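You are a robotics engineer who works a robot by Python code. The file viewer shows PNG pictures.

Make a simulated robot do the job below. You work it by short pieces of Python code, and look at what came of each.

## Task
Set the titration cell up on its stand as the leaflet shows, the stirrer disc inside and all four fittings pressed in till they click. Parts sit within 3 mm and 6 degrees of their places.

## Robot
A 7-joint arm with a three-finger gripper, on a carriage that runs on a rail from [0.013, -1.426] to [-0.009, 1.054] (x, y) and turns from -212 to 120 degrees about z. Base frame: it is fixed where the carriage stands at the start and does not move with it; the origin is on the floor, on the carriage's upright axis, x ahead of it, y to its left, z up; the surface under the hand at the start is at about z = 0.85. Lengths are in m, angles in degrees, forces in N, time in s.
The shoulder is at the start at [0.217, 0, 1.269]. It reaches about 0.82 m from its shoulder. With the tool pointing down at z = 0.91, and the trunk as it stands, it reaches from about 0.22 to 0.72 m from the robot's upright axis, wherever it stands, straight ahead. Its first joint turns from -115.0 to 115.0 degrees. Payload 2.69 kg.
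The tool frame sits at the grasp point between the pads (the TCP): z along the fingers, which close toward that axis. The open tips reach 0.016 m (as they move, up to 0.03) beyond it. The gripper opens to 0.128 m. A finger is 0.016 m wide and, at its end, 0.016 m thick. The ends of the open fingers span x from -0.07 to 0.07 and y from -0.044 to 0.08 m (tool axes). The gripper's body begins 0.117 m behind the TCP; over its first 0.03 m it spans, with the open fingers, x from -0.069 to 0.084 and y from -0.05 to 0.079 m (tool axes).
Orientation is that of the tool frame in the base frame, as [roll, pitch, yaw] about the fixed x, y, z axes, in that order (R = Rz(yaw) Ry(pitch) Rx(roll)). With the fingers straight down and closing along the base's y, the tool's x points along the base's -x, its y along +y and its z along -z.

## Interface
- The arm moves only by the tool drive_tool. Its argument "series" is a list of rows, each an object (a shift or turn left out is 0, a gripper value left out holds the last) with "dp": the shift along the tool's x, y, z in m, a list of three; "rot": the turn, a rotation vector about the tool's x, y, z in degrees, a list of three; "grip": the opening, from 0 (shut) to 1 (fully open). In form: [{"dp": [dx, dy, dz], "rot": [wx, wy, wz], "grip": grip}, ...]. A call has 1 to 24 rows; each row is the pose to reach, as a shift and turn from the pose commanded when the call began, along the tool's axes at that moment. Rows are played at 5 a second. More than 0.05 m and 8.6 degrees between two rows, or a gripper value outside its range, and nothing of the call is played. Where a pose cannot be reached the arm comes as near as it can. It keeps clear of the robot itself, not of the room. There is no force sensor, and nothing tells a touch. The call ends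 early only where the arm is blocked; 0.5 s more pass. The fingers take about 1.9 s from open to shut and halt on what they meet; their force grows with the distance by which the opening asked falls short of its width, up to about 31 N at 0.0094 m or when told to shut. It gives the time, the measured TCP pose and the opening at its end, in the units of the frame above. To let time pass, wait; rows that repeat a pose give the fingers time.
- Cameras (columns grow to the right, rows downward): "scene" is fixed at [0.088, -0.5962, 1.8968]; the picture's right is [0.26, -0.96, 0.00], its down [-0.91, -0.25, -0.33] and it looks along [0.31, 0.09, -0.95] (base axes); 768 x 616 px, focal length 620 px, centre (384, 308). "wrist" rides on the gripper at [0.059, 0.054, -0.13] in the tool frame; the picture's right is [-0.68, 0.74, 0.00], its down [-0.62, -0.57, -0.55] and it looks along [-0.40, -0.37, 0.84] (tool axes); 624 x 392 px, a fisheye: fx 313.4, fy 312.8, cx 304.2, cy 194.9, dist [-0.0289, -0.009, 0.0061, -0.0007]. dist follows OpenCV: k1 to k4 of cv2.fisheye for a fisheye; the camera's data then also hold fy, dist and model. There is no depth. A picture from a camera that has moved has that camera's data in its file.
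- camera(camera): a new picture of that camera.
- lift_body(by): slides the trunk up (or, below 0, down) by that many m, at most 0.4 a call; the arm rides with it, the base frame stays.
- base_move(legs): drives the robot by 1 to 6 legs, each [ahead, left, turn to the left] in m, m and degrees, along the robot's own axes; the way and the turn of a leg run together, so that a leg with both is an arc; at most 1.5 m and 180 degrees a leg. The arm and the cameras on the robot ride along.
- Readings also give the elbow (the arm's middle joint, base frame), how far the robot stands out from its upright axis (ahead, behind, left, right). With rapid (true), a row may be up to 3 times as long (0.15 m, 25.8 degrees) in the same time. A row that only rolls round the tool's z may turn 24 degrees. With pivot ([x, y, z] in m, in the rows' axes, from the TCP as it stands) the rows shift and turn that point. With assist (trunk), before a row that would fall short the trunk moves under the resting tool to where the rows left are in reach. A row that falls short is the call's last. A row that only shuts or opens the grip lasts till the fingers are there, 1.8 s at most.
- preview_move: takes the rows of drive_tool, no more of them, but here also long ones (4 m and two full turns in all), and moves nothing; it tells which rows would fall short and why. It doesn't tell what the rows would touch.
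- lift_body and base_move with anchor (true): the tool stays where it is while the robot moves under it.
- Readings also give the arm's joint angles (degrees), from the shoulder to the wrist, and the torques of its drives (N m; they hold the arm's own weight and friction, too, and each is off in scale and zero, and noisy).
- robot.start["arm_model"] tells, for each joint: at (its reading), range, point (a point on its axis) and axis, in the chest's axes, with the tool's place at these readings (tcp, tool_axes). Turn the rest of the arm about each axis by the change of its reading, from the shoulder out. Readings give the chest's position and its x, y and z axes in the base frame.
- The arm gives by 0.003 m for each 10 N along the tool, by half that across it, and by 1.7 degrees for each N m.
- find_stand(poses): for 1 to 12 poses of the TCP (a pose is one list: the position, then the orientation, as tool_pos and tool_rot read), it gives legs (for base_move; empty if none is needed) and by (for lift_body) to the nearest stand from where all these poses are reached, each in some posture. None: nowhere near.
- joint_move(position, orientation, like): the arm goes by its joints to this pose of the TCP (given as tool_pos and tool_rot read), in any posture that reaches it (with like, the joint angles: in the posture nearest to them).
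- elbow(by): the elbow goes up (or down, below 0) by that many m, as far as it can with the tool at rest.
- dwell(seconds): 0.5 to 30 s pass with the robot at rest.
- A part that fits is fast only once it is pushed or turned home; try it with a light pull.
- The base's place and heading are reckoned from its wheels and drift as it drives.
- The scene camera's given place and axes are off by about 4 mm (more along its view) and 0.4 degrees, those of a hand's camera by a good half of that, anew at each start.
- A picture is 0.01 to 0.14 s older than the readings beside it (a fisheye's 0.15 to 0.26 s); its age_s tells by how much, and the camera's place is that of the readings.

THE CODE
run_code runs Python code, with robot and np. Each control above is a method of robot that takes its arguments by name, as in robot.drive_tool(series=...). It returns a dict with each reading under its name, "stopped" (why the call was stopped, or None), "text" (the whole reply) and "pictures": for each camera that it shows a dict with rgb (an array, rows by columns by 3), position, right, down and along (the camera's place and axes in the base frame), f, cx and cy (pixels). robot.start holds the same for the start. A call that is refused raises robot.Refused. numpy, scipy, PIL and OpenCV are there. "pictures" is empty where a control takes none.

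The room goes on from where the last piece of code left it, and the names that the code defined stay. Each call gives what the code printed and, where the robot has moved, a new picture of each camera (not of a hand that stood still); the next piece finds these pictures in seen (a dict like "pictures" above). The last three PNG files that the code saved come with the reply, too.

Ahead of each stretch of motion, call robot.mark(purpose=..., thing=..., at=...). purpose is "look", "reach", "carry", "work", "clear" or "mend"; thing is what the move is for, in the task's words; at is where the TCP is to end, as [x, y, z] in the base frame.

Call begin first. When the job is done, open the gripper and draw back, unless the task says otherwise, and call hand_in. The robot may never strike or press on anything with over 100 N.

Request:
begin()

```text
The code runs in /workdir/runs/start0.
clock: 0.0
tool_pos: [0.5777, -0.0982, 1.1897]
tool_rot: [180.0, 0.0, -180.0]
opening: 0.128
joint angles: [0.0, 15.3, 23.8, 91.5, -21.4, 76.3, -36.7]
joint torques: [-0.51, -0.16, -11.97, -4.51, 0.01, 0.09, -0.01]
elbow: [0.3628, -0.0396, 1.5361]
trunk travel left (down, up): [-0.906, 0.084]
robot x, y, heading: [0.0018, 0.0021, -0.1]
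stands out: [0.658, 0.219, 1.265, 1.637]
chest position: [0.0, -0.0004, 1.2903]
chest axes: [[1.0, 0.0, 0.0], [0.0, 1.0, 0.0], [0.0, 0.0, 1.0]]
at 0 s; pictures: scene, wrist
```

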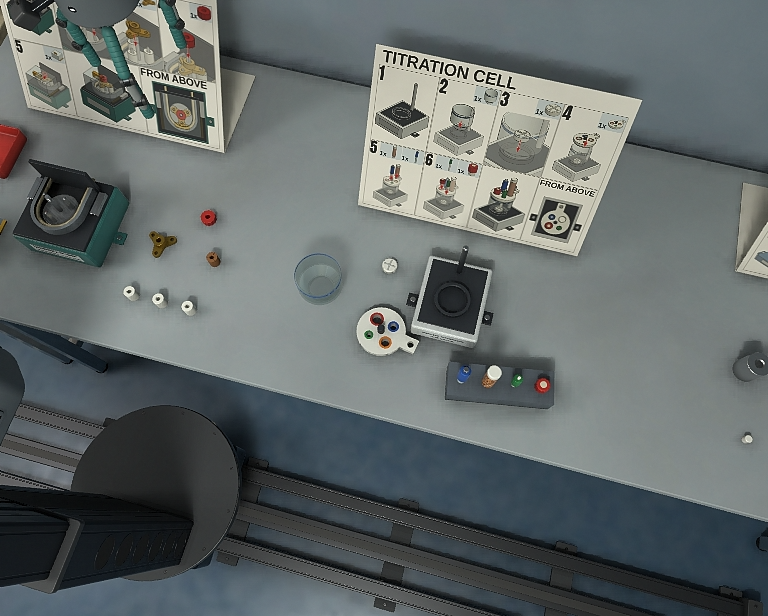

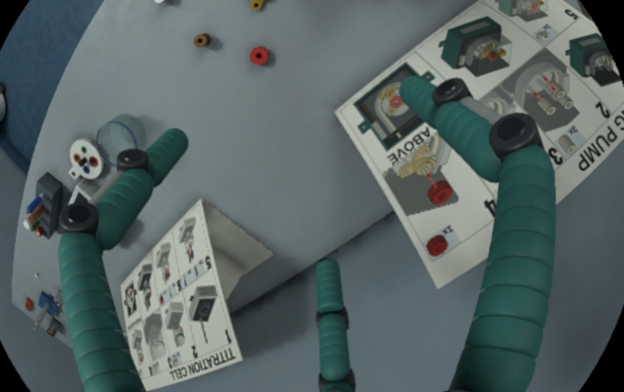

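```python
from PIL import Image
import cv2, json
S=robot.start
print(S.keys())
for k,v in S.items():
    if k not in('pictures','text'): print(k,v)
P=S['pictures']
for c in P: print(c,{k:v for k,v in P[c].items() if k!='rgb'})
def crop(img,x0,y0,x1,y1,s,name):
    im=Image.fromarray(img[y0:y1,x0:x1]).resize((int((x1-x0)*s),int((y1-y0)*s)),Image.LANCZOS); im.save(name)
sc=P['scene']['rgb']
crop(sc,350,35,650,265,4,'a.png')
crop(sc,280,230,570,420,4.5,'b.png')
```

```text
dict_keys(['stopped', 'text', 'clock', 'tool_pos', 'tool_rot', 'opening', 'joint angles', 'joint torques', 'elbow', 'trunk travel left (down, up)', 'robot x, y, heading', 'stands out', 'chest position', 'chest axes', 'pictures', 'arm_model'])
stopped None
clock 0.0
tool_pos [0.5777, -0.0982, 1.1897]
tool_rot [180.0, 0.0, -180.0]
opening 0.128
joint angles [0.0, 15.3, 23.8, 91.5, -21.4, 76.3, -36.7]
joint torques [-0.51, -0.16, -11.97, -4.51, 0.01, 0.09, -0.01]
elbow [0.3628, -0.0396, 1.5361]
trunk travel left (down, up) [-0.906, 0.084]
robot x, y, heading [0.0018, 0.0021, -0.1]
stands out [0.658, 0.219, 1.265, 1.637]
chest position [0.0, -0.0004, 1.2903]
chest axes [[1.0, 0.0, 0.0], [0.0, 1.0, 0.0], [0.0, 0.0, 1.0]]
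arm_model {'at': [-0.01, 15.31, 23.82, 91.54, -21.43, 76.25, -36.73], 'range': [[-112.0, 112.0], [-135.0, 135.0], [-18.0, 155.0], [2.0, 147.0], [-164.0, 164.0], [-164.0, 164.0], [-172.0, 172.0]], 'point': [[0.06, 0.0, -0.1], [0.217, 0.0, -0.02], [0.217, 0.0, 0.0], [0.3599, -0.0391, 0.2486], [0.4394, -0.0608, 0.2483], [0.5776, -0.0986, 0.1804], [0.5776, -0.0986, 0.1104]], 'axis': [[0.0, 0.0, -1.0], [0.0, 0.0, -1.0], [0.2639, 0.9646, 0.0], [0.2639, 0.9646, 0.0], [0.8716, -0.2384, -0.4284], [0.5179, 0.694, -0.5002], [0.0, 0.0, -1.0]], 'slides': [False, False, False, False, False, False, False], 'tcp': [0.5775, -0.0986, -0.0996], 'tool_axes': [[-1.0, 0.0, 0.0], [0.0, 1.0, 0.0], [0.0, 0.0, -1.0]]}
scene {'position': array([ 0.088 , -0.5962,  1.8968]), 'right': array([ 0.2634, -0.9647,  0.    ]), 'down': array([-0.912 , -0.249 , -0.3258]), 'along': array([ 0.3143,  0.0858, -0.9454]), 'f': 620.1, 'cx': 384.0, 'cy': 308.0, 'age_s': 0.057}
wrist {'position': array([ 0.5195, -0.0454,  1.3213]), 'right': array([ 0.6772,  0.7357, -0.0017]), 'down': array([ 0.6162, -0.566 ,  0.5477]), 'along': array([ 0.4019, -0.372 , -0.8367]), 'f': 313.4, 'cx': 304.2, 'cy': 194.9, 'fy': 312.8, 'dist': array([-0.0289, -0.009 ,  0.0061, -0.0007]), 'model': 'fisheye', 'age_s': 0.205}
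at 0 s; pictures: a.png, b.png
```

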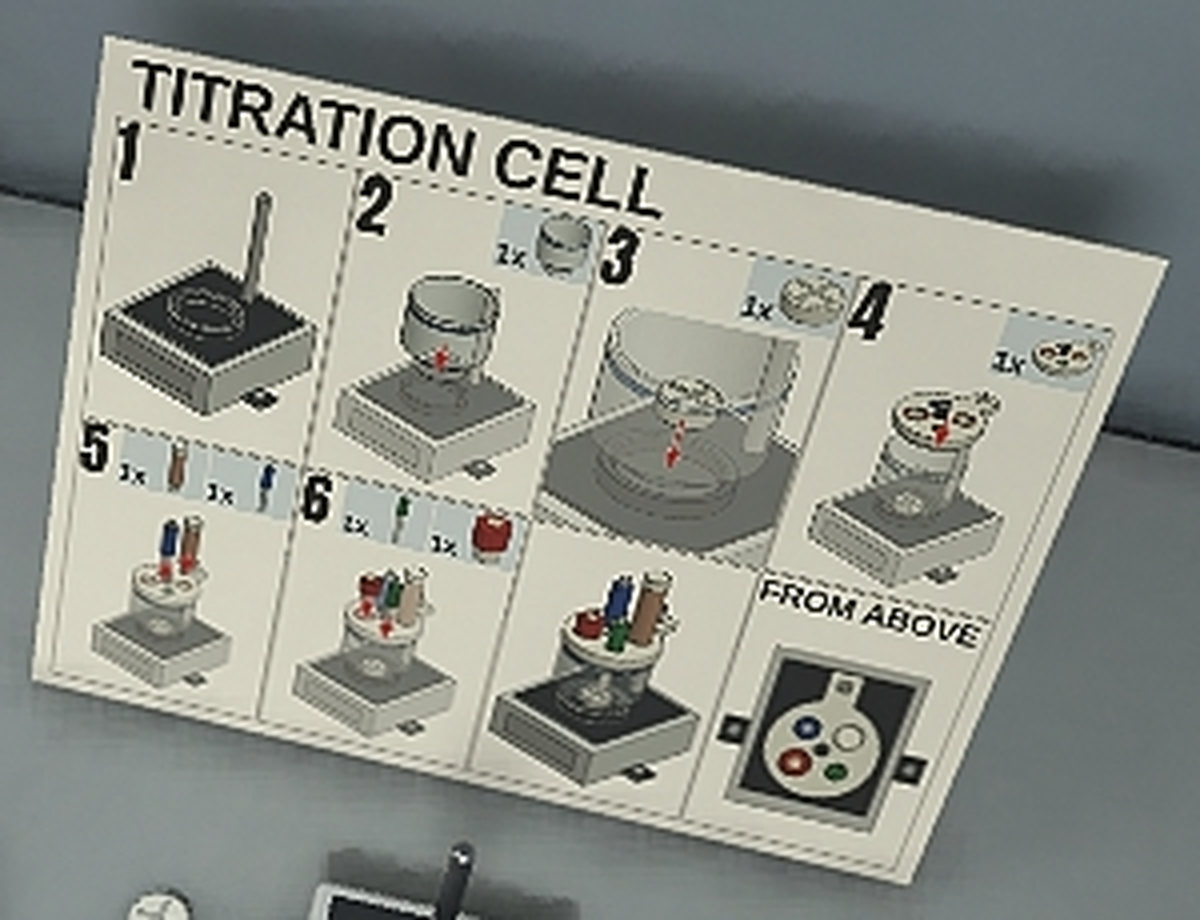

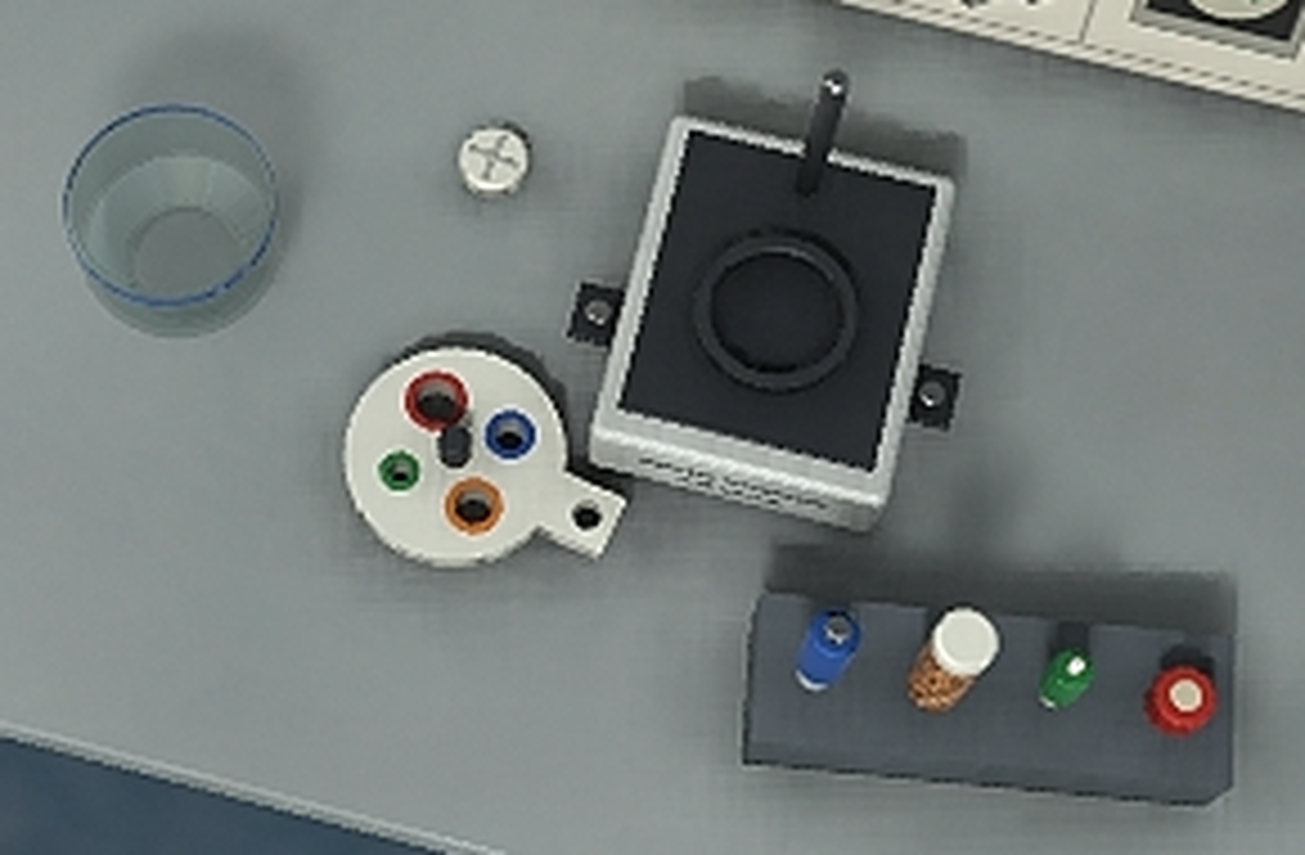

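```python
from scipy.spatial.transform import Rotation as Rot
np.set_printoptions(precision=4,suppress=True)
def grab(cam,n=6):
    ps=[robot.camera(camera=cam)['pictures'][cam] for _ in range(n)]
    p=dict(ps[-1]); p['rgb']=np.mean([q['rgb'].astype(float) for q in ps],0).round().astype(np.uint8); return p
def ray(p,u,v):
    if p.get('model')=='fisheye':
        K=np.array([[p['f'],0,p['cx']],[0,p['fy'],p['cy']],[0,0,1.]])
        xd=(u-p['cx'])/p['f']; yd=(v-p['cy'])/p['fy']; td=np.hypot(xd,yd); t=td; k=p['dist']
        for _ in range(30):
            t=td/(1+k[0]*t**2+k[1]*t**4+k[2]*t**6+k[3]*t**8)
        s=np.sin(t)/max(td,1e-9); d=np.array([xd*s,yd*s,np.cos(t)])
    else:
        d=np.array([(u-p['cx'])/p['f'],(v-p['cy'])/p['f'],1.]); d/=np.linalg.norm(d)
    return d[0]*np.array(p['right'])+d[1]*np.array(p['down'])+d[2]*np.array(p['along'])
def onz(p,u,v,z):
    d=ray(p,u,v); o=np.array(p['position']); return o+d*(z-o[2])/d[2]
def proj(p,X):
    X=np.atleast_2d(X)-np.array(p['position'])
    c=np.stack([X@p['right'],X@p['down'],X@p['along']],1)
    if p.get('model')=='fisheye':
        r=np.hypot(c[:,0],c[:,1]); t=np.arctan2(r,c[:,2]); k=p['dist']
        td=t*(1+k[0]*t**2+k[1]*t**4+k[2]*t**6+k[3]*t**8)
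        return np.stack([p['cx']+p['f']*td*c[:,0]/r,p['cy']+p['fy']*td*c[:,1]/r],1)
    return np.stack([p['cx']+p['f']*c[:,0]/c[:,2],p['cy']+p['f']*c[:,1]/c[:,2]],1)
sc0=grab('scene',12); w0=grab('wrist',6)
print(robot.camera(camera='scene')['text'])
crop(sc0['rgb'],350,35,650,265,4.5,'a.png')
crop(sc0['rgb'],285,240,430,370,8,'b.png')
crop(sc0['rgb'],400,235,565,415,6.5,'c.png')
for n,(u,v) in dict(vessel=(320,286),disc=(390,266),lid=(381,332),lug=(410,345),ring=(452,299),rod=(459,272),rack1=(461,382),rack4=(542,387),edge=(300,396)).items():
    print(n,onz(sc0,u,v,0.85))
```

```text
taken
vessel [ 0.4461 -0.3785  0.85  ]
disc [ 0.5172 -0.4904  0.85  ]
lid [ 0.3915 -0.5079  0.85  ]
lug [ 0.3819 -0.5631  0.85  ]
ring [ 0.4846 -0.6144  0.85  ]
rod [ 0.5389 -0.6148  0.85  ]
rack1 [ 0.3413 -0.664   0.85  ]
rack4 [ 0.3693 -0.7996  0.85  ]
edge [ 0.2455 -0.405   0.85  ]
at 0 s; pictures: a.png, b.png, c.png
```

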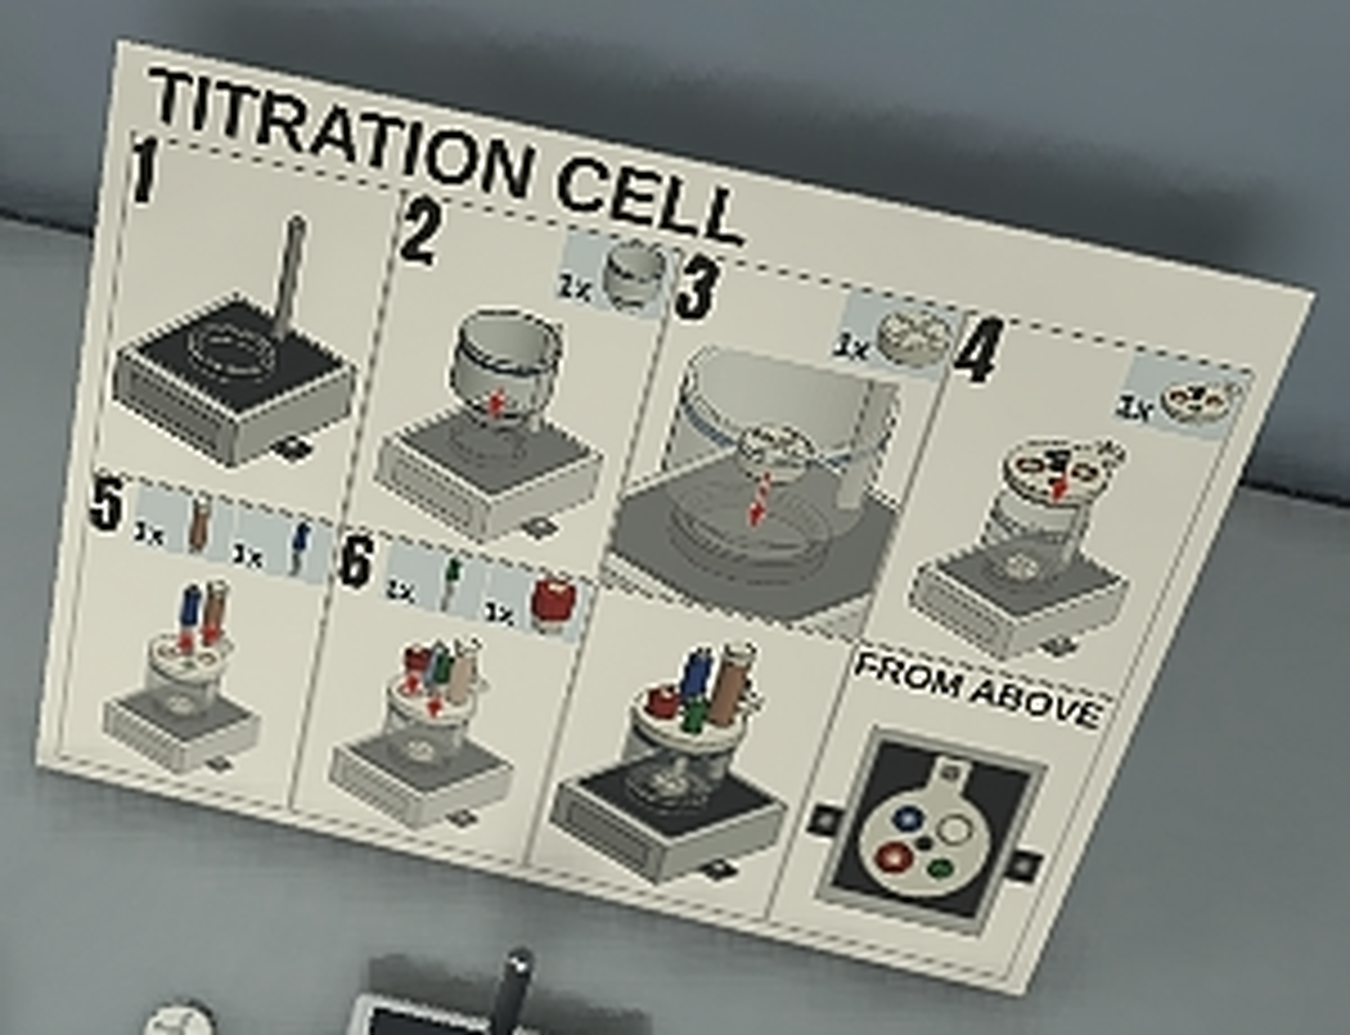

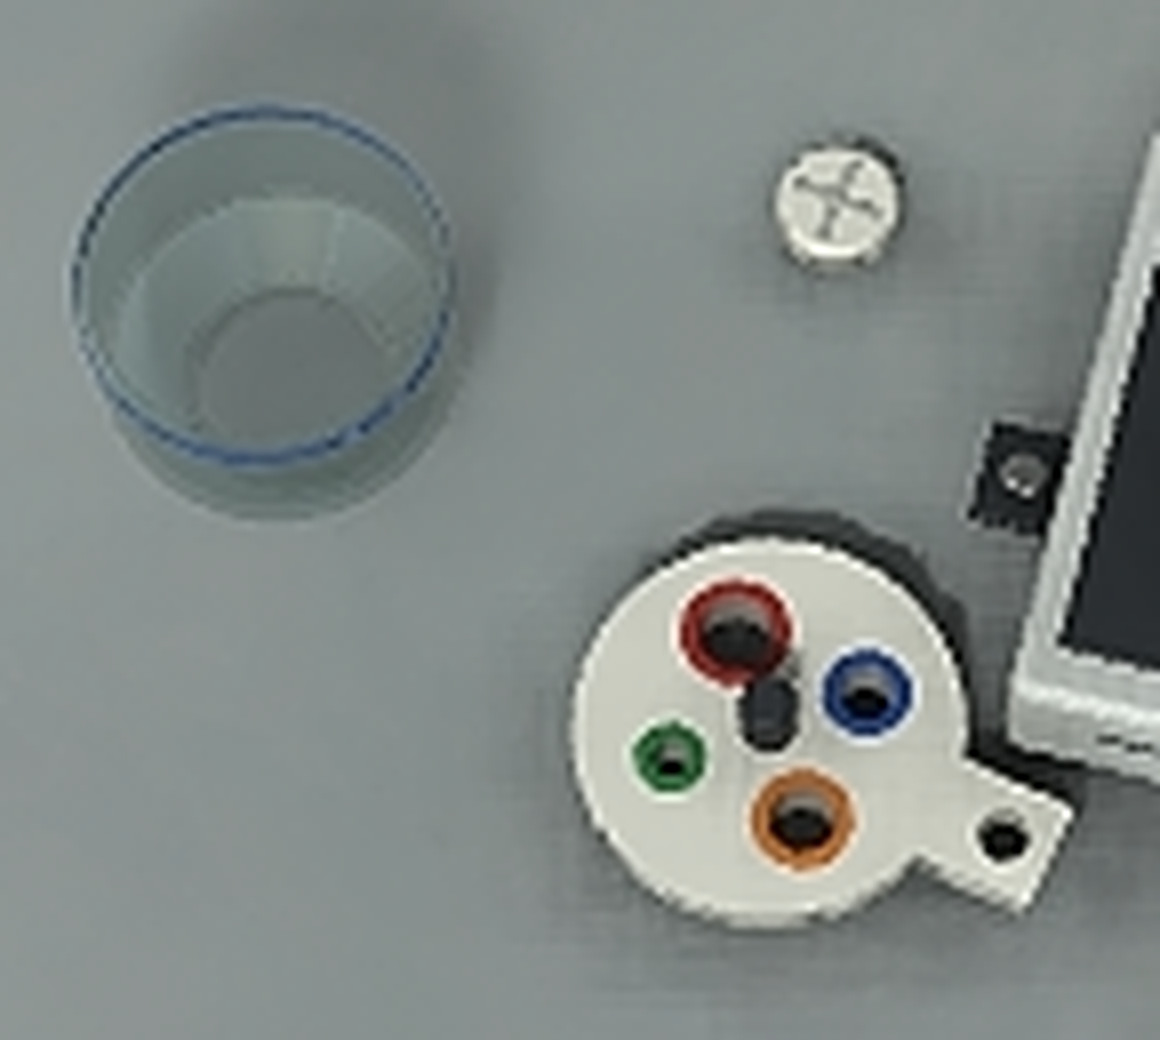

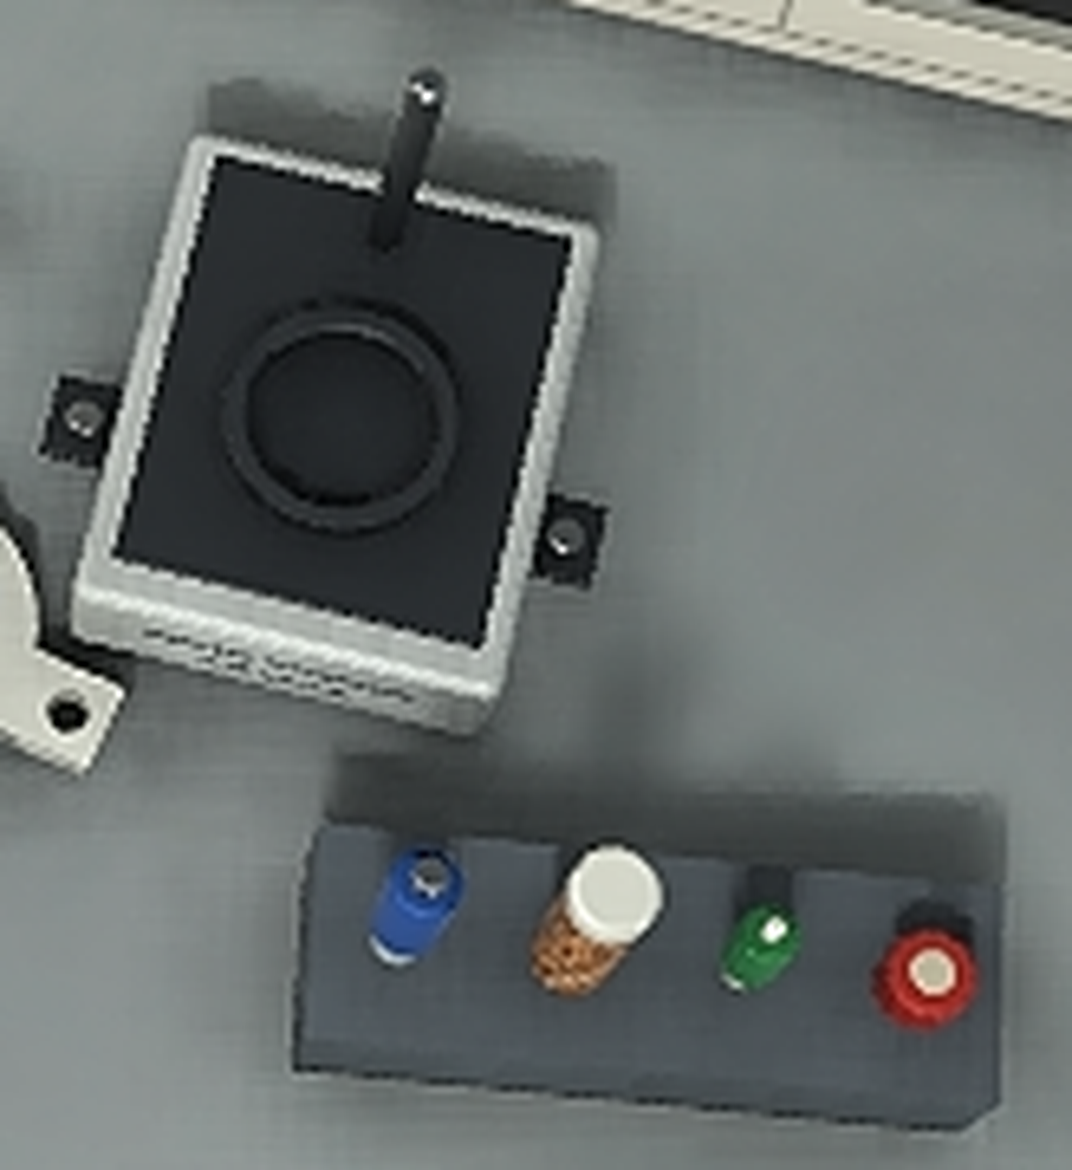

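```python
def tri(obs):
    A=np.zeros((3,3));b=np.zeros(3)
    for p,u,v in obs:
        d=ray(p,u,v);M=np.eye(3)-np.outer(d,d);A+=M;b+=M@np.array(p['position'])
    X=np.linalg.solve(A,b)
    return X,[np.round(proj(p,X)[0]-[u,v],1) for p,u,v in obs]
def vert(p,uv0,z0,uv1):
    # point uv0 at z0, height of uv1 on the same vertical
    B=onz(p,*uv0,z0); zs=np.linspace(z0-0.15,z0+0.3,901)
    pr=proj(p,np.c_[np.full_like(zs,B[0]),np.full_like(zs,B[1]),zs]); e=np.linalg.norm(pr-uv1,axis=1); i=e.argmin(); return B,zs[i],e[i]
print('vessel',vert(sc0,(322.2-.5,288.1-.5),0.853,(318-.5,275.9-.5)))
print('stand h',vert(sc0,(400+480/6.5,235+735/6.5),0.85,(400+497/6.5,235+695/6.5)))
print('rod',vert(sc0,(400+385/6.5,235+238/6.5),0.89,(400+425/6.5,235+88/6.5)))
print('red nut',tri([(sc0,208.5,216),(w0,259,56)]))
print('leaf corner',tri([(sc0,223,152),(w0,335,113)]))
print('leaf corner2',tri([(sc0,359,204),(w0,202,199)]))
print('leaf top',tri([(sc0,377,44),(w0,243,360)]))
print(onz(sc0,578,255,.85))
crop(sc0['rgb'],0,0,240,160,5,'a.png')
crop(w0['rgb'],0,0,624,392,2,'b.png')
crop(w0['rgb'],10,100,180,250,7,'c.png')
```

```text
vessel (array([ 0.4429, -0.383 ,  0.853 ]), np.float64(0.9125), np.float64(0.9237710100501493))
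stand h (array([ 0.4059, -0.6721,  0.85  ]), np.float64(0.8875), np.float64(0.5240479151407831))
rod (array([ 0.5225, -0.6143,  0.89  ]), np.float64(0.9864999999999999), np.float64(0.7764135769182432))
red nut (array([ 0.5204, -0.1368,  0.8581]), [array([-1. ,  0.7]), array([0.2, 1.4])])
leaf corner (array([ 0.6633, -0.1142,  0.8535]), [array([ 0.1, -0.4]), array([-0.3, -0.5])])
leaf corner2 (array([ 0.622 , -0.4011,  0.8537]), [array([-0.2,  0.3]), array([0.1, 0.4])])
leaf top (array([ 0.7689, -0.399 ,  1.1147]), [array([ 0. , -1.4]), array([-0.9, -1. ])])
[ 0.6295 -0.8184  0.85  ]
at 0 s; pictures: a.png, b.png, c.png
```

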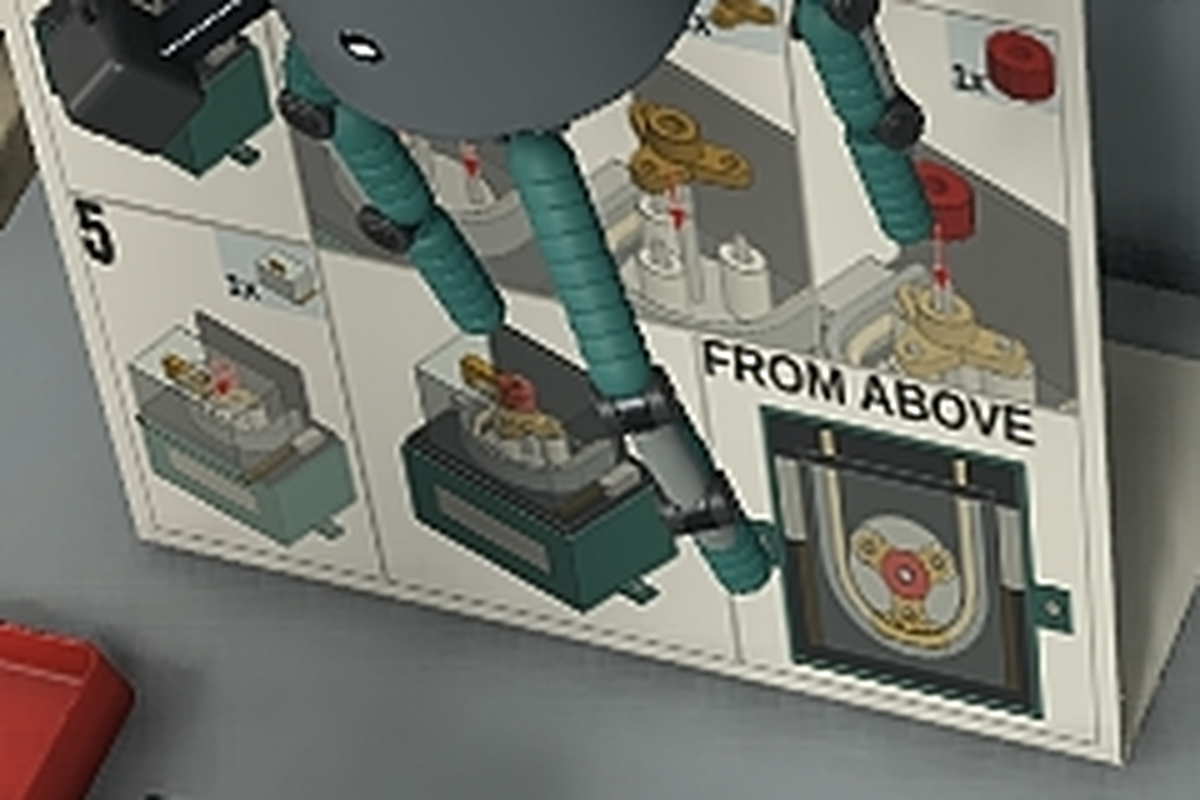

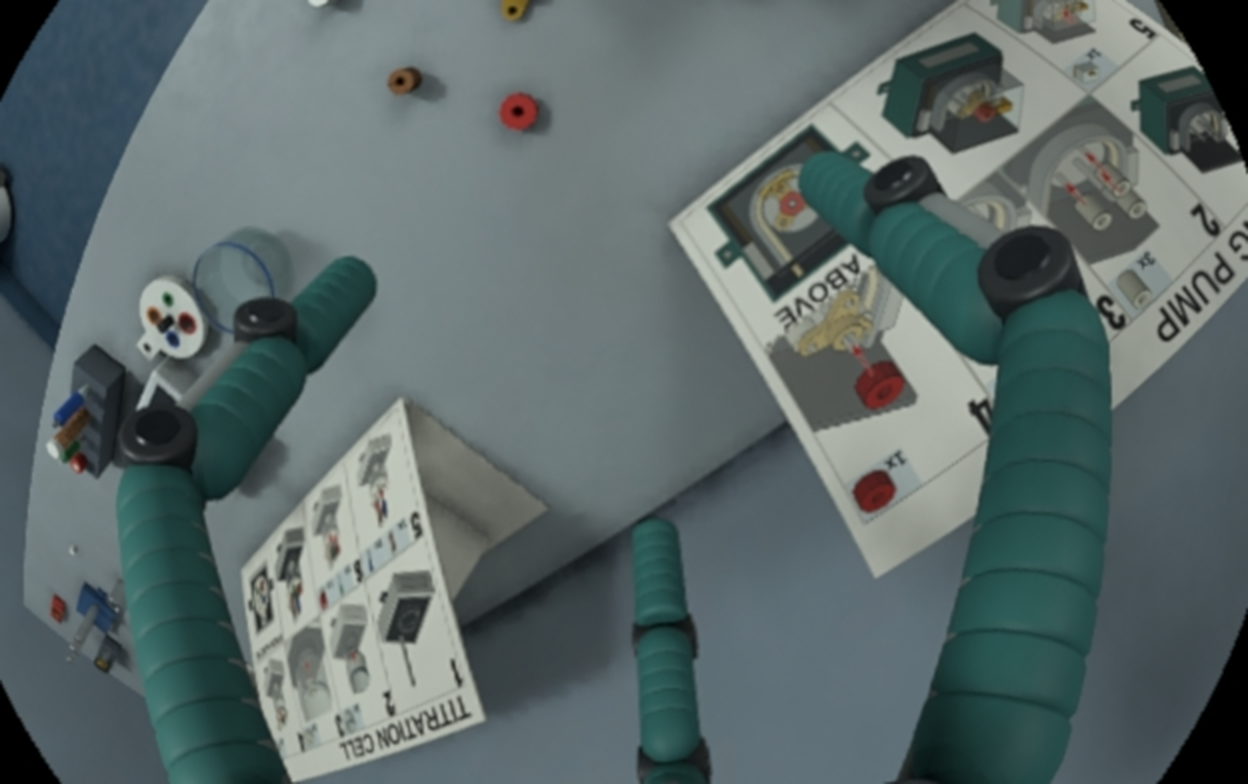

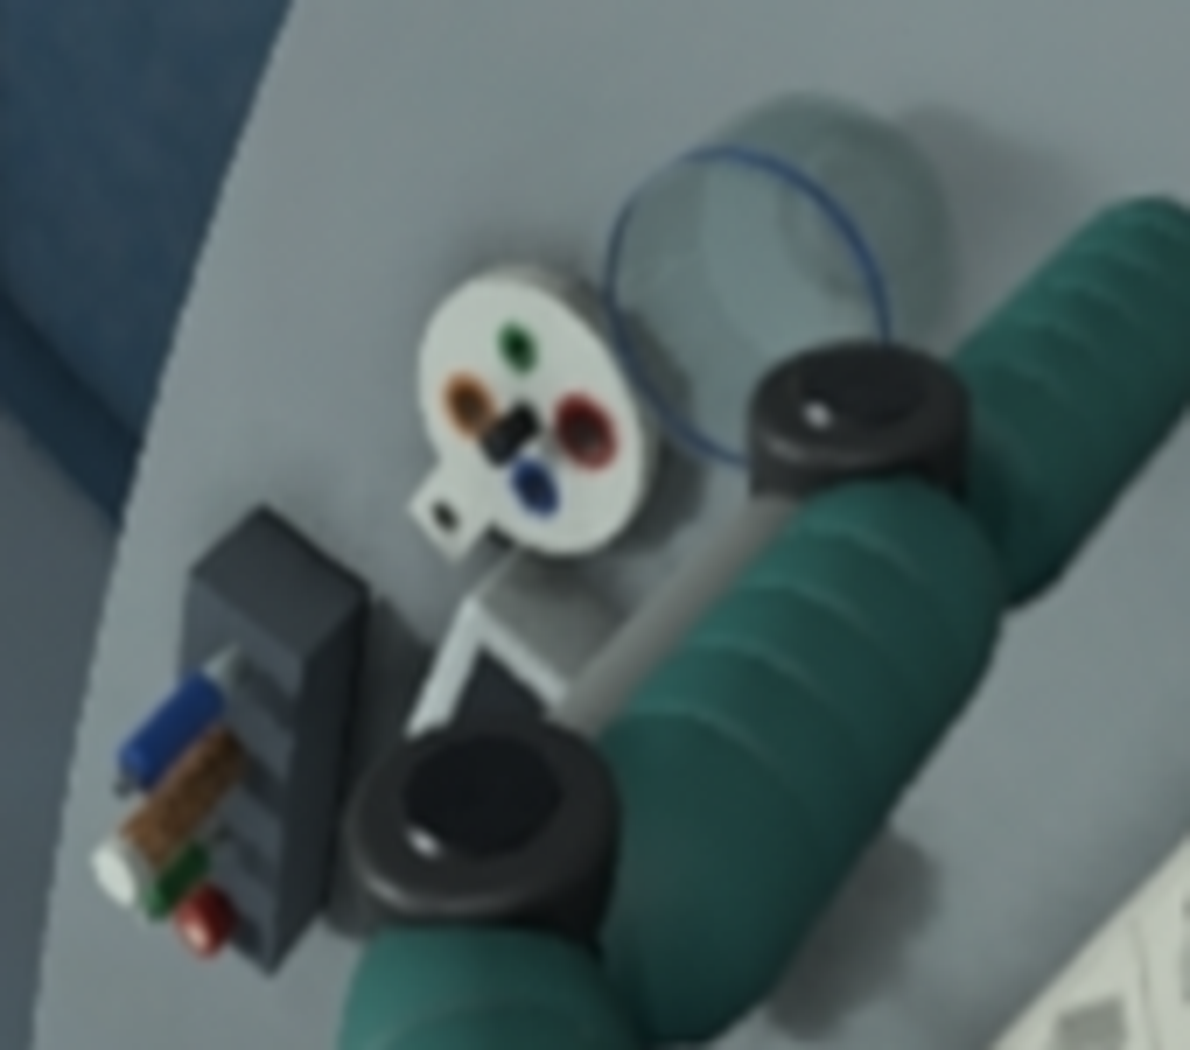

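```python
def Rpsi(psi): return Rot.from_euler('xyz',[180,0,180+psi],degrees=True)
def pose(x,y,z,psi):
    return [x,y,z]+list(Rpsi(psi).as_euler('xyz',degrees=True))
ps=[pose(.443,-.383,.89,-30),pose(.47,-.615,.92,-30),pose(.513,-.49,.875,-30),pose(.385,-.51,.88,-10),pose(.47,-.615,1.08,90),pose(.33,-.66,.92,0),pose(.355,-.79,.92,0),pose(.355,-.79,1.05,0)]
print(robot.find_stand(poses=[[float(a) for a in p] for p in ps])['text'])
# finger overlay
def Tcp(r): return np.array(r['tool_pos']),Rot.from_euler('xyz',r['tool_rot'],degrees=True)
t,R=Tcp(S)
def overlay(p,pts,name,s=2,box=None,cols=None):
    x0,y0,x1,y1=box or (0,0,p['rgb'].shape[1],p['rgb'].shape[0])
    im=np.array(Image.fromarray(p['rgb'][y0:y1,x0:x1]).resize((int((x1-x0)*s),int((y1-y0)*s)),Image.BICUBIC))
    for i,X in enumerate(pts):
        col=(cols[i] if cols else [(255,0,0),(255,255,0),(0,255,255),(255,0,255),(0,255,0)][i%5])
        for u,v in proj(p,X):
            cv2.circle(im,(int(round((u-x0+.5)*s-.5)),int(round((v-y0+.5)*s-.5))),1,col,-1)
    Image.fromarray(im).save(name)
def circ(c,r,n=48):
    a=np.linspace(0,2*np.pi,n,endpoint=False); return np.array(c)+r*np.c_[np.cos(a),np.sin(a),0*a]
pts=[]
for a in (90,210,330):
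    c=0.072*np.array([np.cos(np.radians(a)),np.sin(np.radians(a)),0])
    for z in (0.008,-0.012): pts.append(t+R.apply(circ(c+[0,0,z],0.008,24)))
overlay(w0,pts,'a.png',2)
overlay(sc0,pts,'b.png',5,(0,0,240,160))
```

```text
legs: [[0.0039, -0.4412, 0.0]]
by: 0.0
at 0 s; pictures: scene, wrist, a.png, b.png
```

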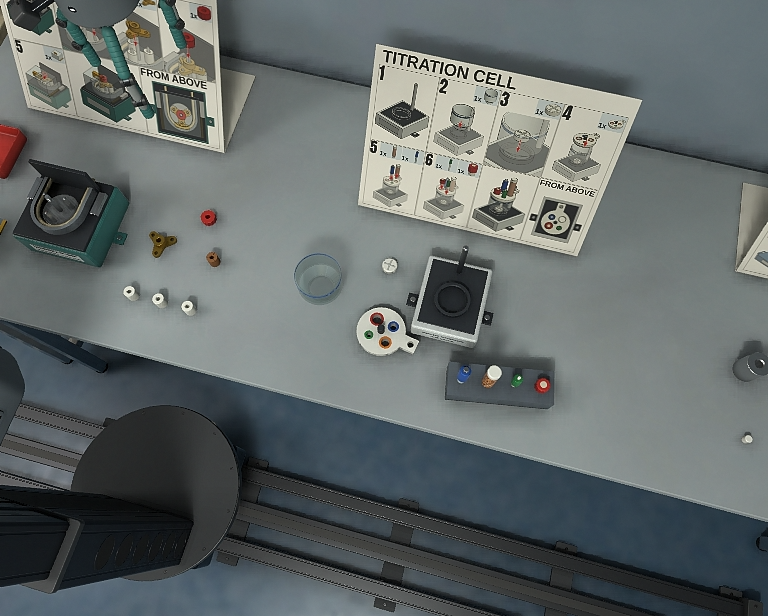

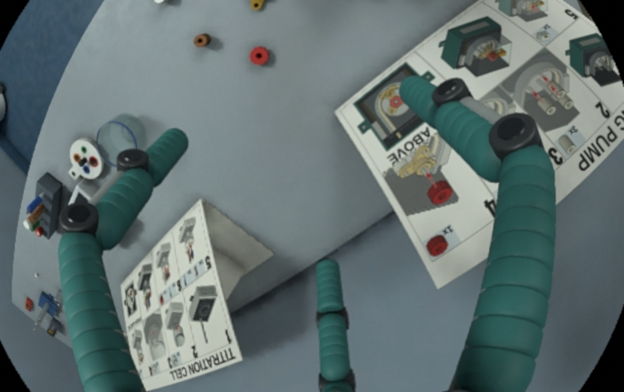

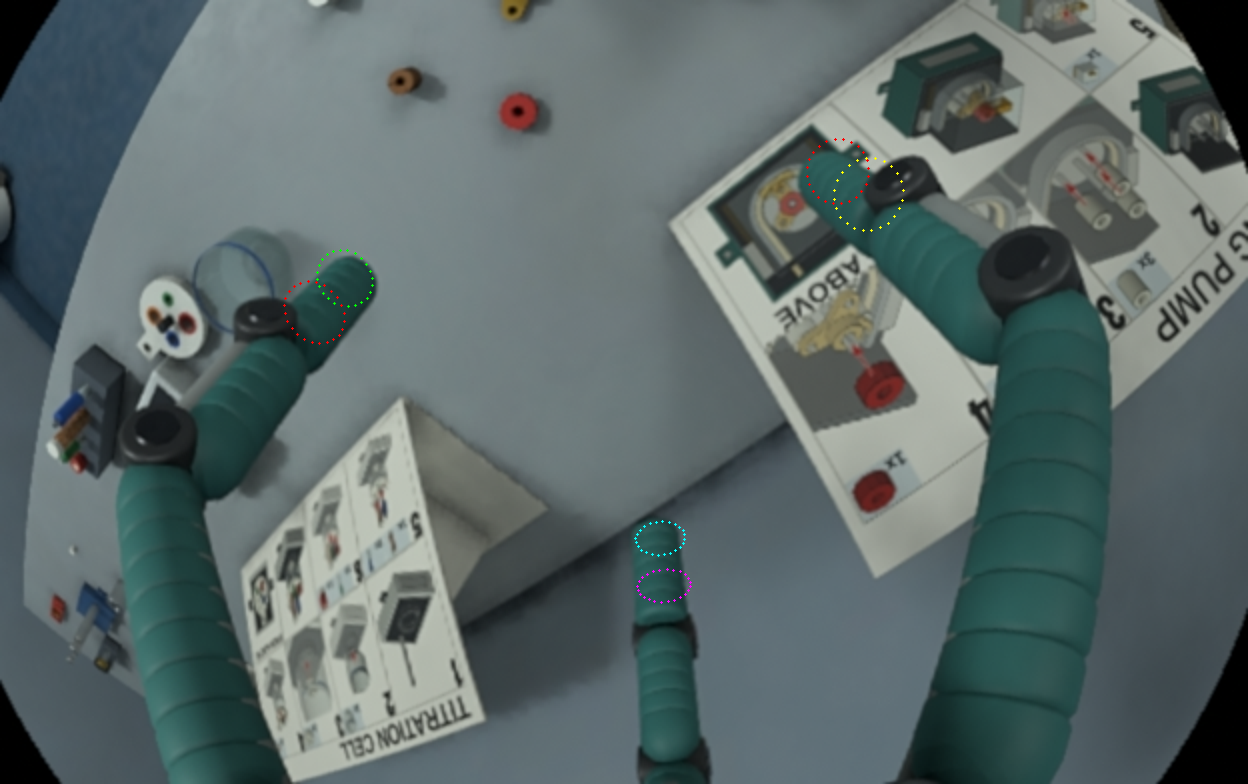

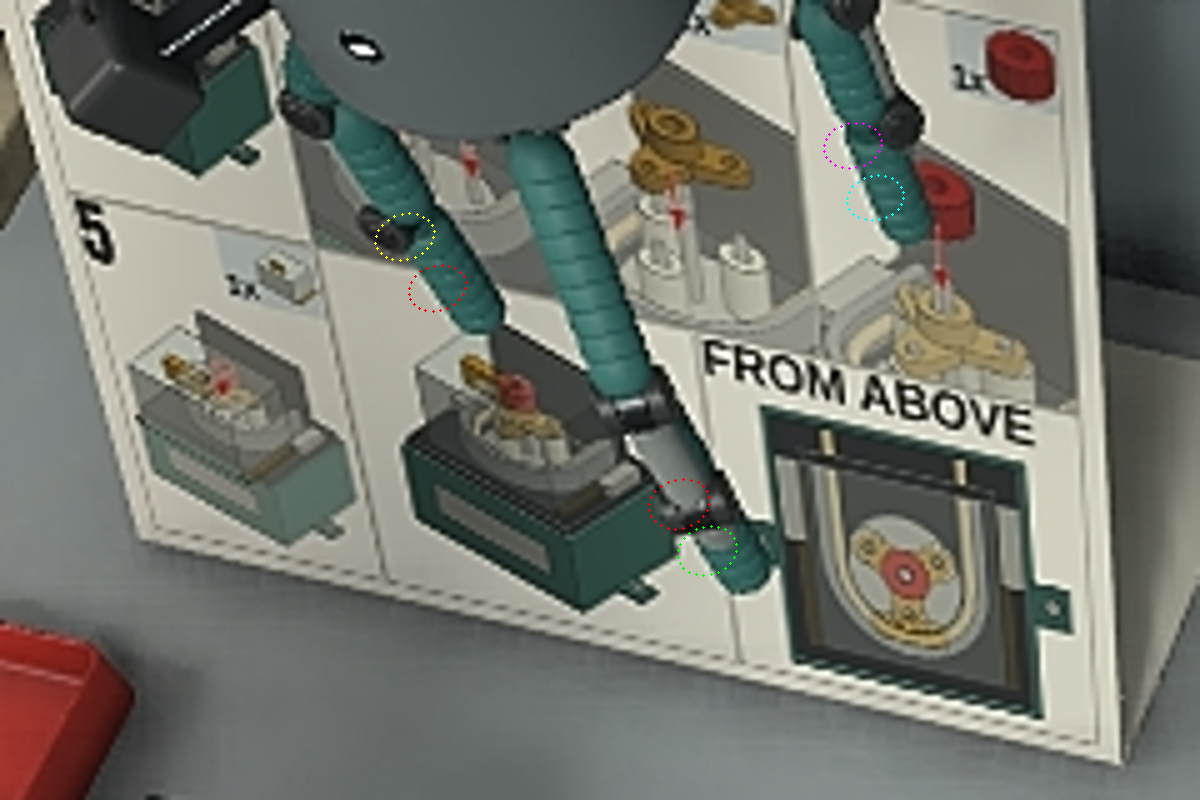

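```python
robot.mark(purpose="reach",thing="titration vessel",at=[0.443,-0.383,0.90])
r=robot.base_move(legs=[[0.004,-0.44,0]])
print(r['text'])
w1=grab('wrist',6); sc1=grab('scene',6)
crop(w1['rgb'],0,0,624,392,2.4,'a.png')
```

```text
clock: 3.0
tool_pos: [0.5814, -0.5285, 1.1904]
tool_rot: [-179.9, 0.1, -179.9]
opening: 0.128
joint angles: [0.0, 15.3, 23.8, 91.5, -21.4, 76.3, -36.7]
joint torques: [-0.1, -0.11, -11.88, -5.27, 0.12, 0.05, -0.05]
elbow: [0.3611, -0.4676, 1.5381]
trunk travel left (down, up): [-0.906, 0.084]
robot x, y, heading: [0.0047, -0.432, 0.2]
stands out: [0.657, 0.219, 1.696, 1.206]
chest position: [0.0031, -0.4317, 1.2894]
chest axes: [[1.0, 0.0029, 0.0003], [-0.0029, 1.0, 0.0005], [-0.0003, -0.0005, 1.0]]
at 3 s; pictures: scene, wrist, a.png
```

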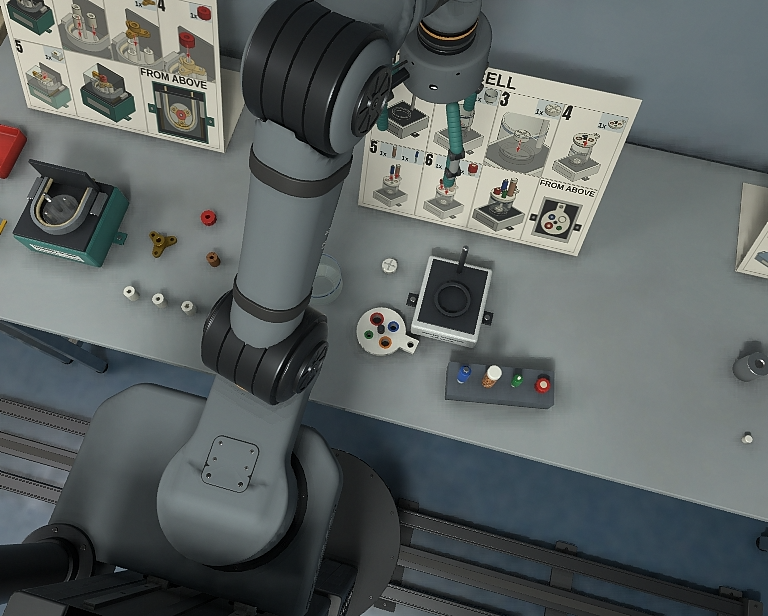

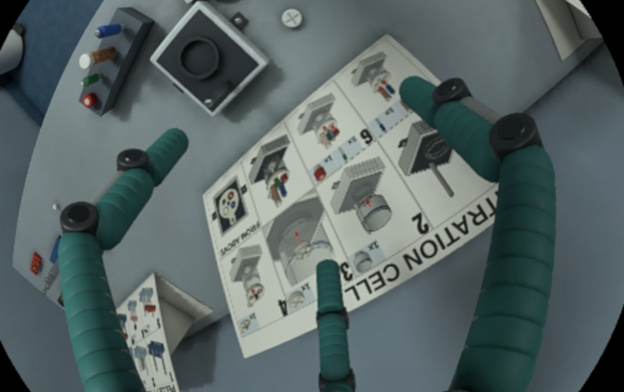

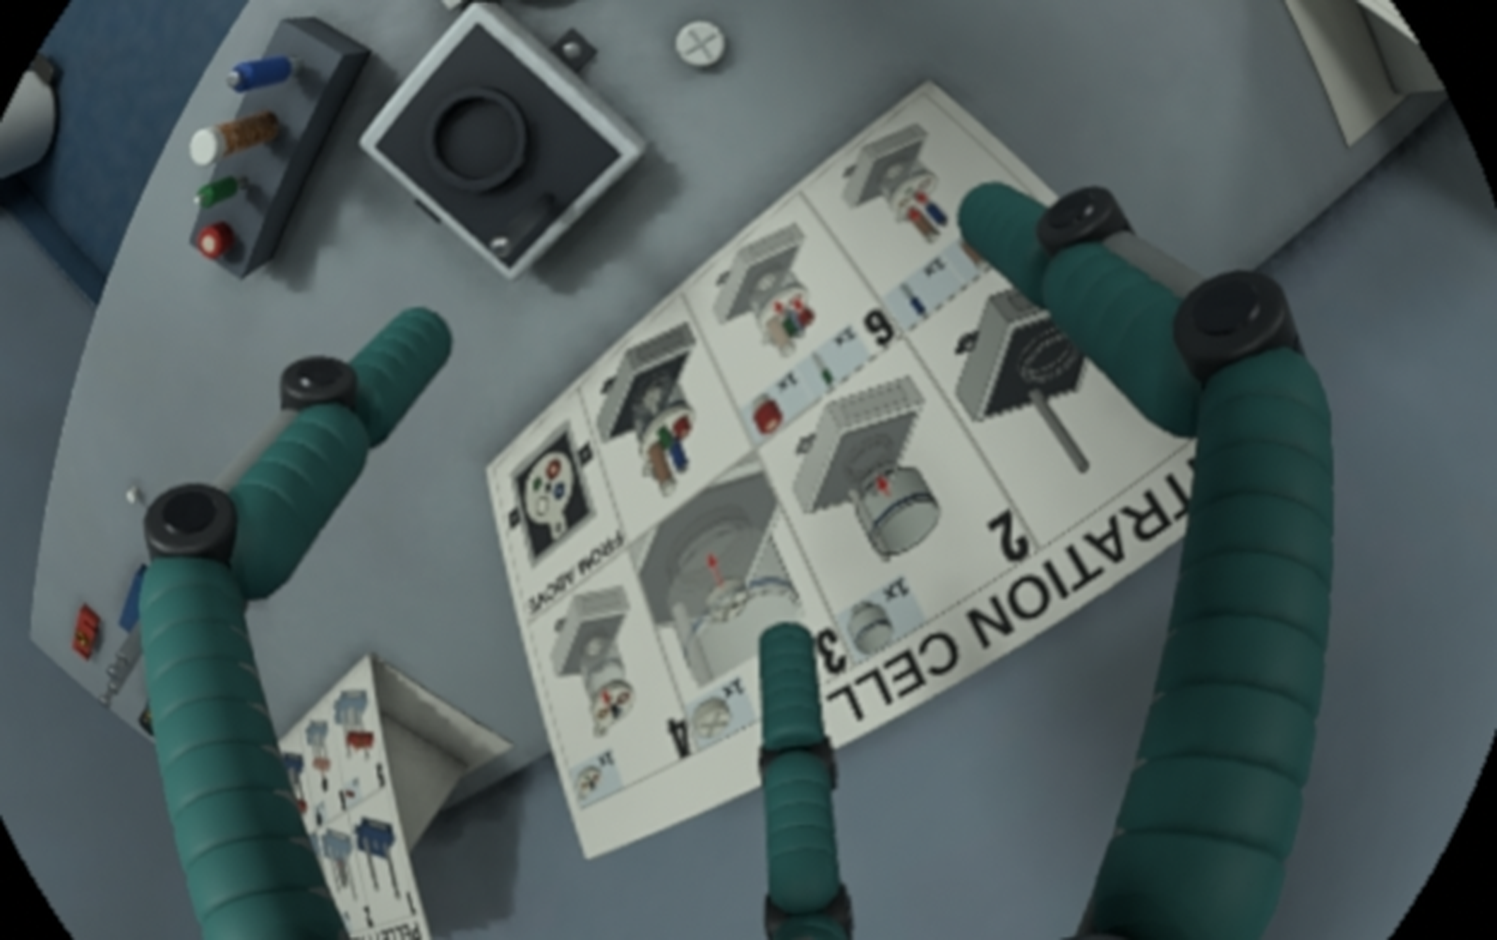

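```python
def rect(p,O,U,V,W,H,name=None):
    a,b=np.meshgrid(np.linspace(0,1,W),np.linspace(0,1,H))
    X=np.array(O)+a.reshape(-1,1)*np.array(U)+b.reshape(-1,1)*np.array(V)
    uv=proj(p,X).reshape(H,W,2).astype(np.float32)
    im=cv2.remap(p['rgb'],uv[...,0],uv[...,1],cv2.INTER_CUBIC)
    if name: Image.fromarray(im).save(name)
    return im
TL=np.array([.769,-.399,1.115]);BL=np.array([.622,-.401,.852]);BR=np.array([.6295,-.8184,.852])
rect(w1,TL,BR-BL,BL-TL,1400,1000,'a.png')
rect(sc0,TL,BR-BL,BL-TL,1400,1000,'b.png')
print('disc',tri([(sc0,389.3,265),(w1,291.2,17.8)]))
print('rodtop',tri([(sc0,465,248),(w1,208,101.5)]))
print('ring',tri([(sc0,452,298.5),(w1,198,57.5)]))
print('white',tri([(sc0,494.3,372),(w1,85,61)]))
print('red',tri([(sc0,542.8,384),(w1,87.5,100)]))
print('blue',tri([(sc0,465.7,369.3),(w1,96,32)]))
print('green',tri([(sc0,518.5,377.5),(w1,82.5,83)]))
```

```text
disc (array([ 0.5134, -0.49  ,  0.864 ]), [array([ 0. , -0.2]), array([-0.2, -0.1])])
rodtop (array([ 0.5182, -0.612 ,  0.9976]), [array([ 0. , -0.2]), array([-0.2, -0.2])])
ring (array([ 0.4636, -0.613 ,  0.9081]), [array([-0.1, -0.1]), array([-0.2,  0.1])])
white (array([ 0.3416, -0.7018,  0.9671]), [array([-0.2, -0. ]), array([-0.1,  0.1])])
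red (array([ 0.3564, -0.7863,  0.915 ]), [array([-0.7,  0.2]), array([-0.2,  0.7])])
blue (array([ 0.3337, -0.6583,  0.9684]), [array([-0.3, -0. ]), array([-0.2,  0.3])])
green (array([ 0.3478, -0.7422,  0.9503]), [array([ 0.1, -0.2]), array([-0.1, -0.2])])
at 3 s; pictures: a.png, b.png
```

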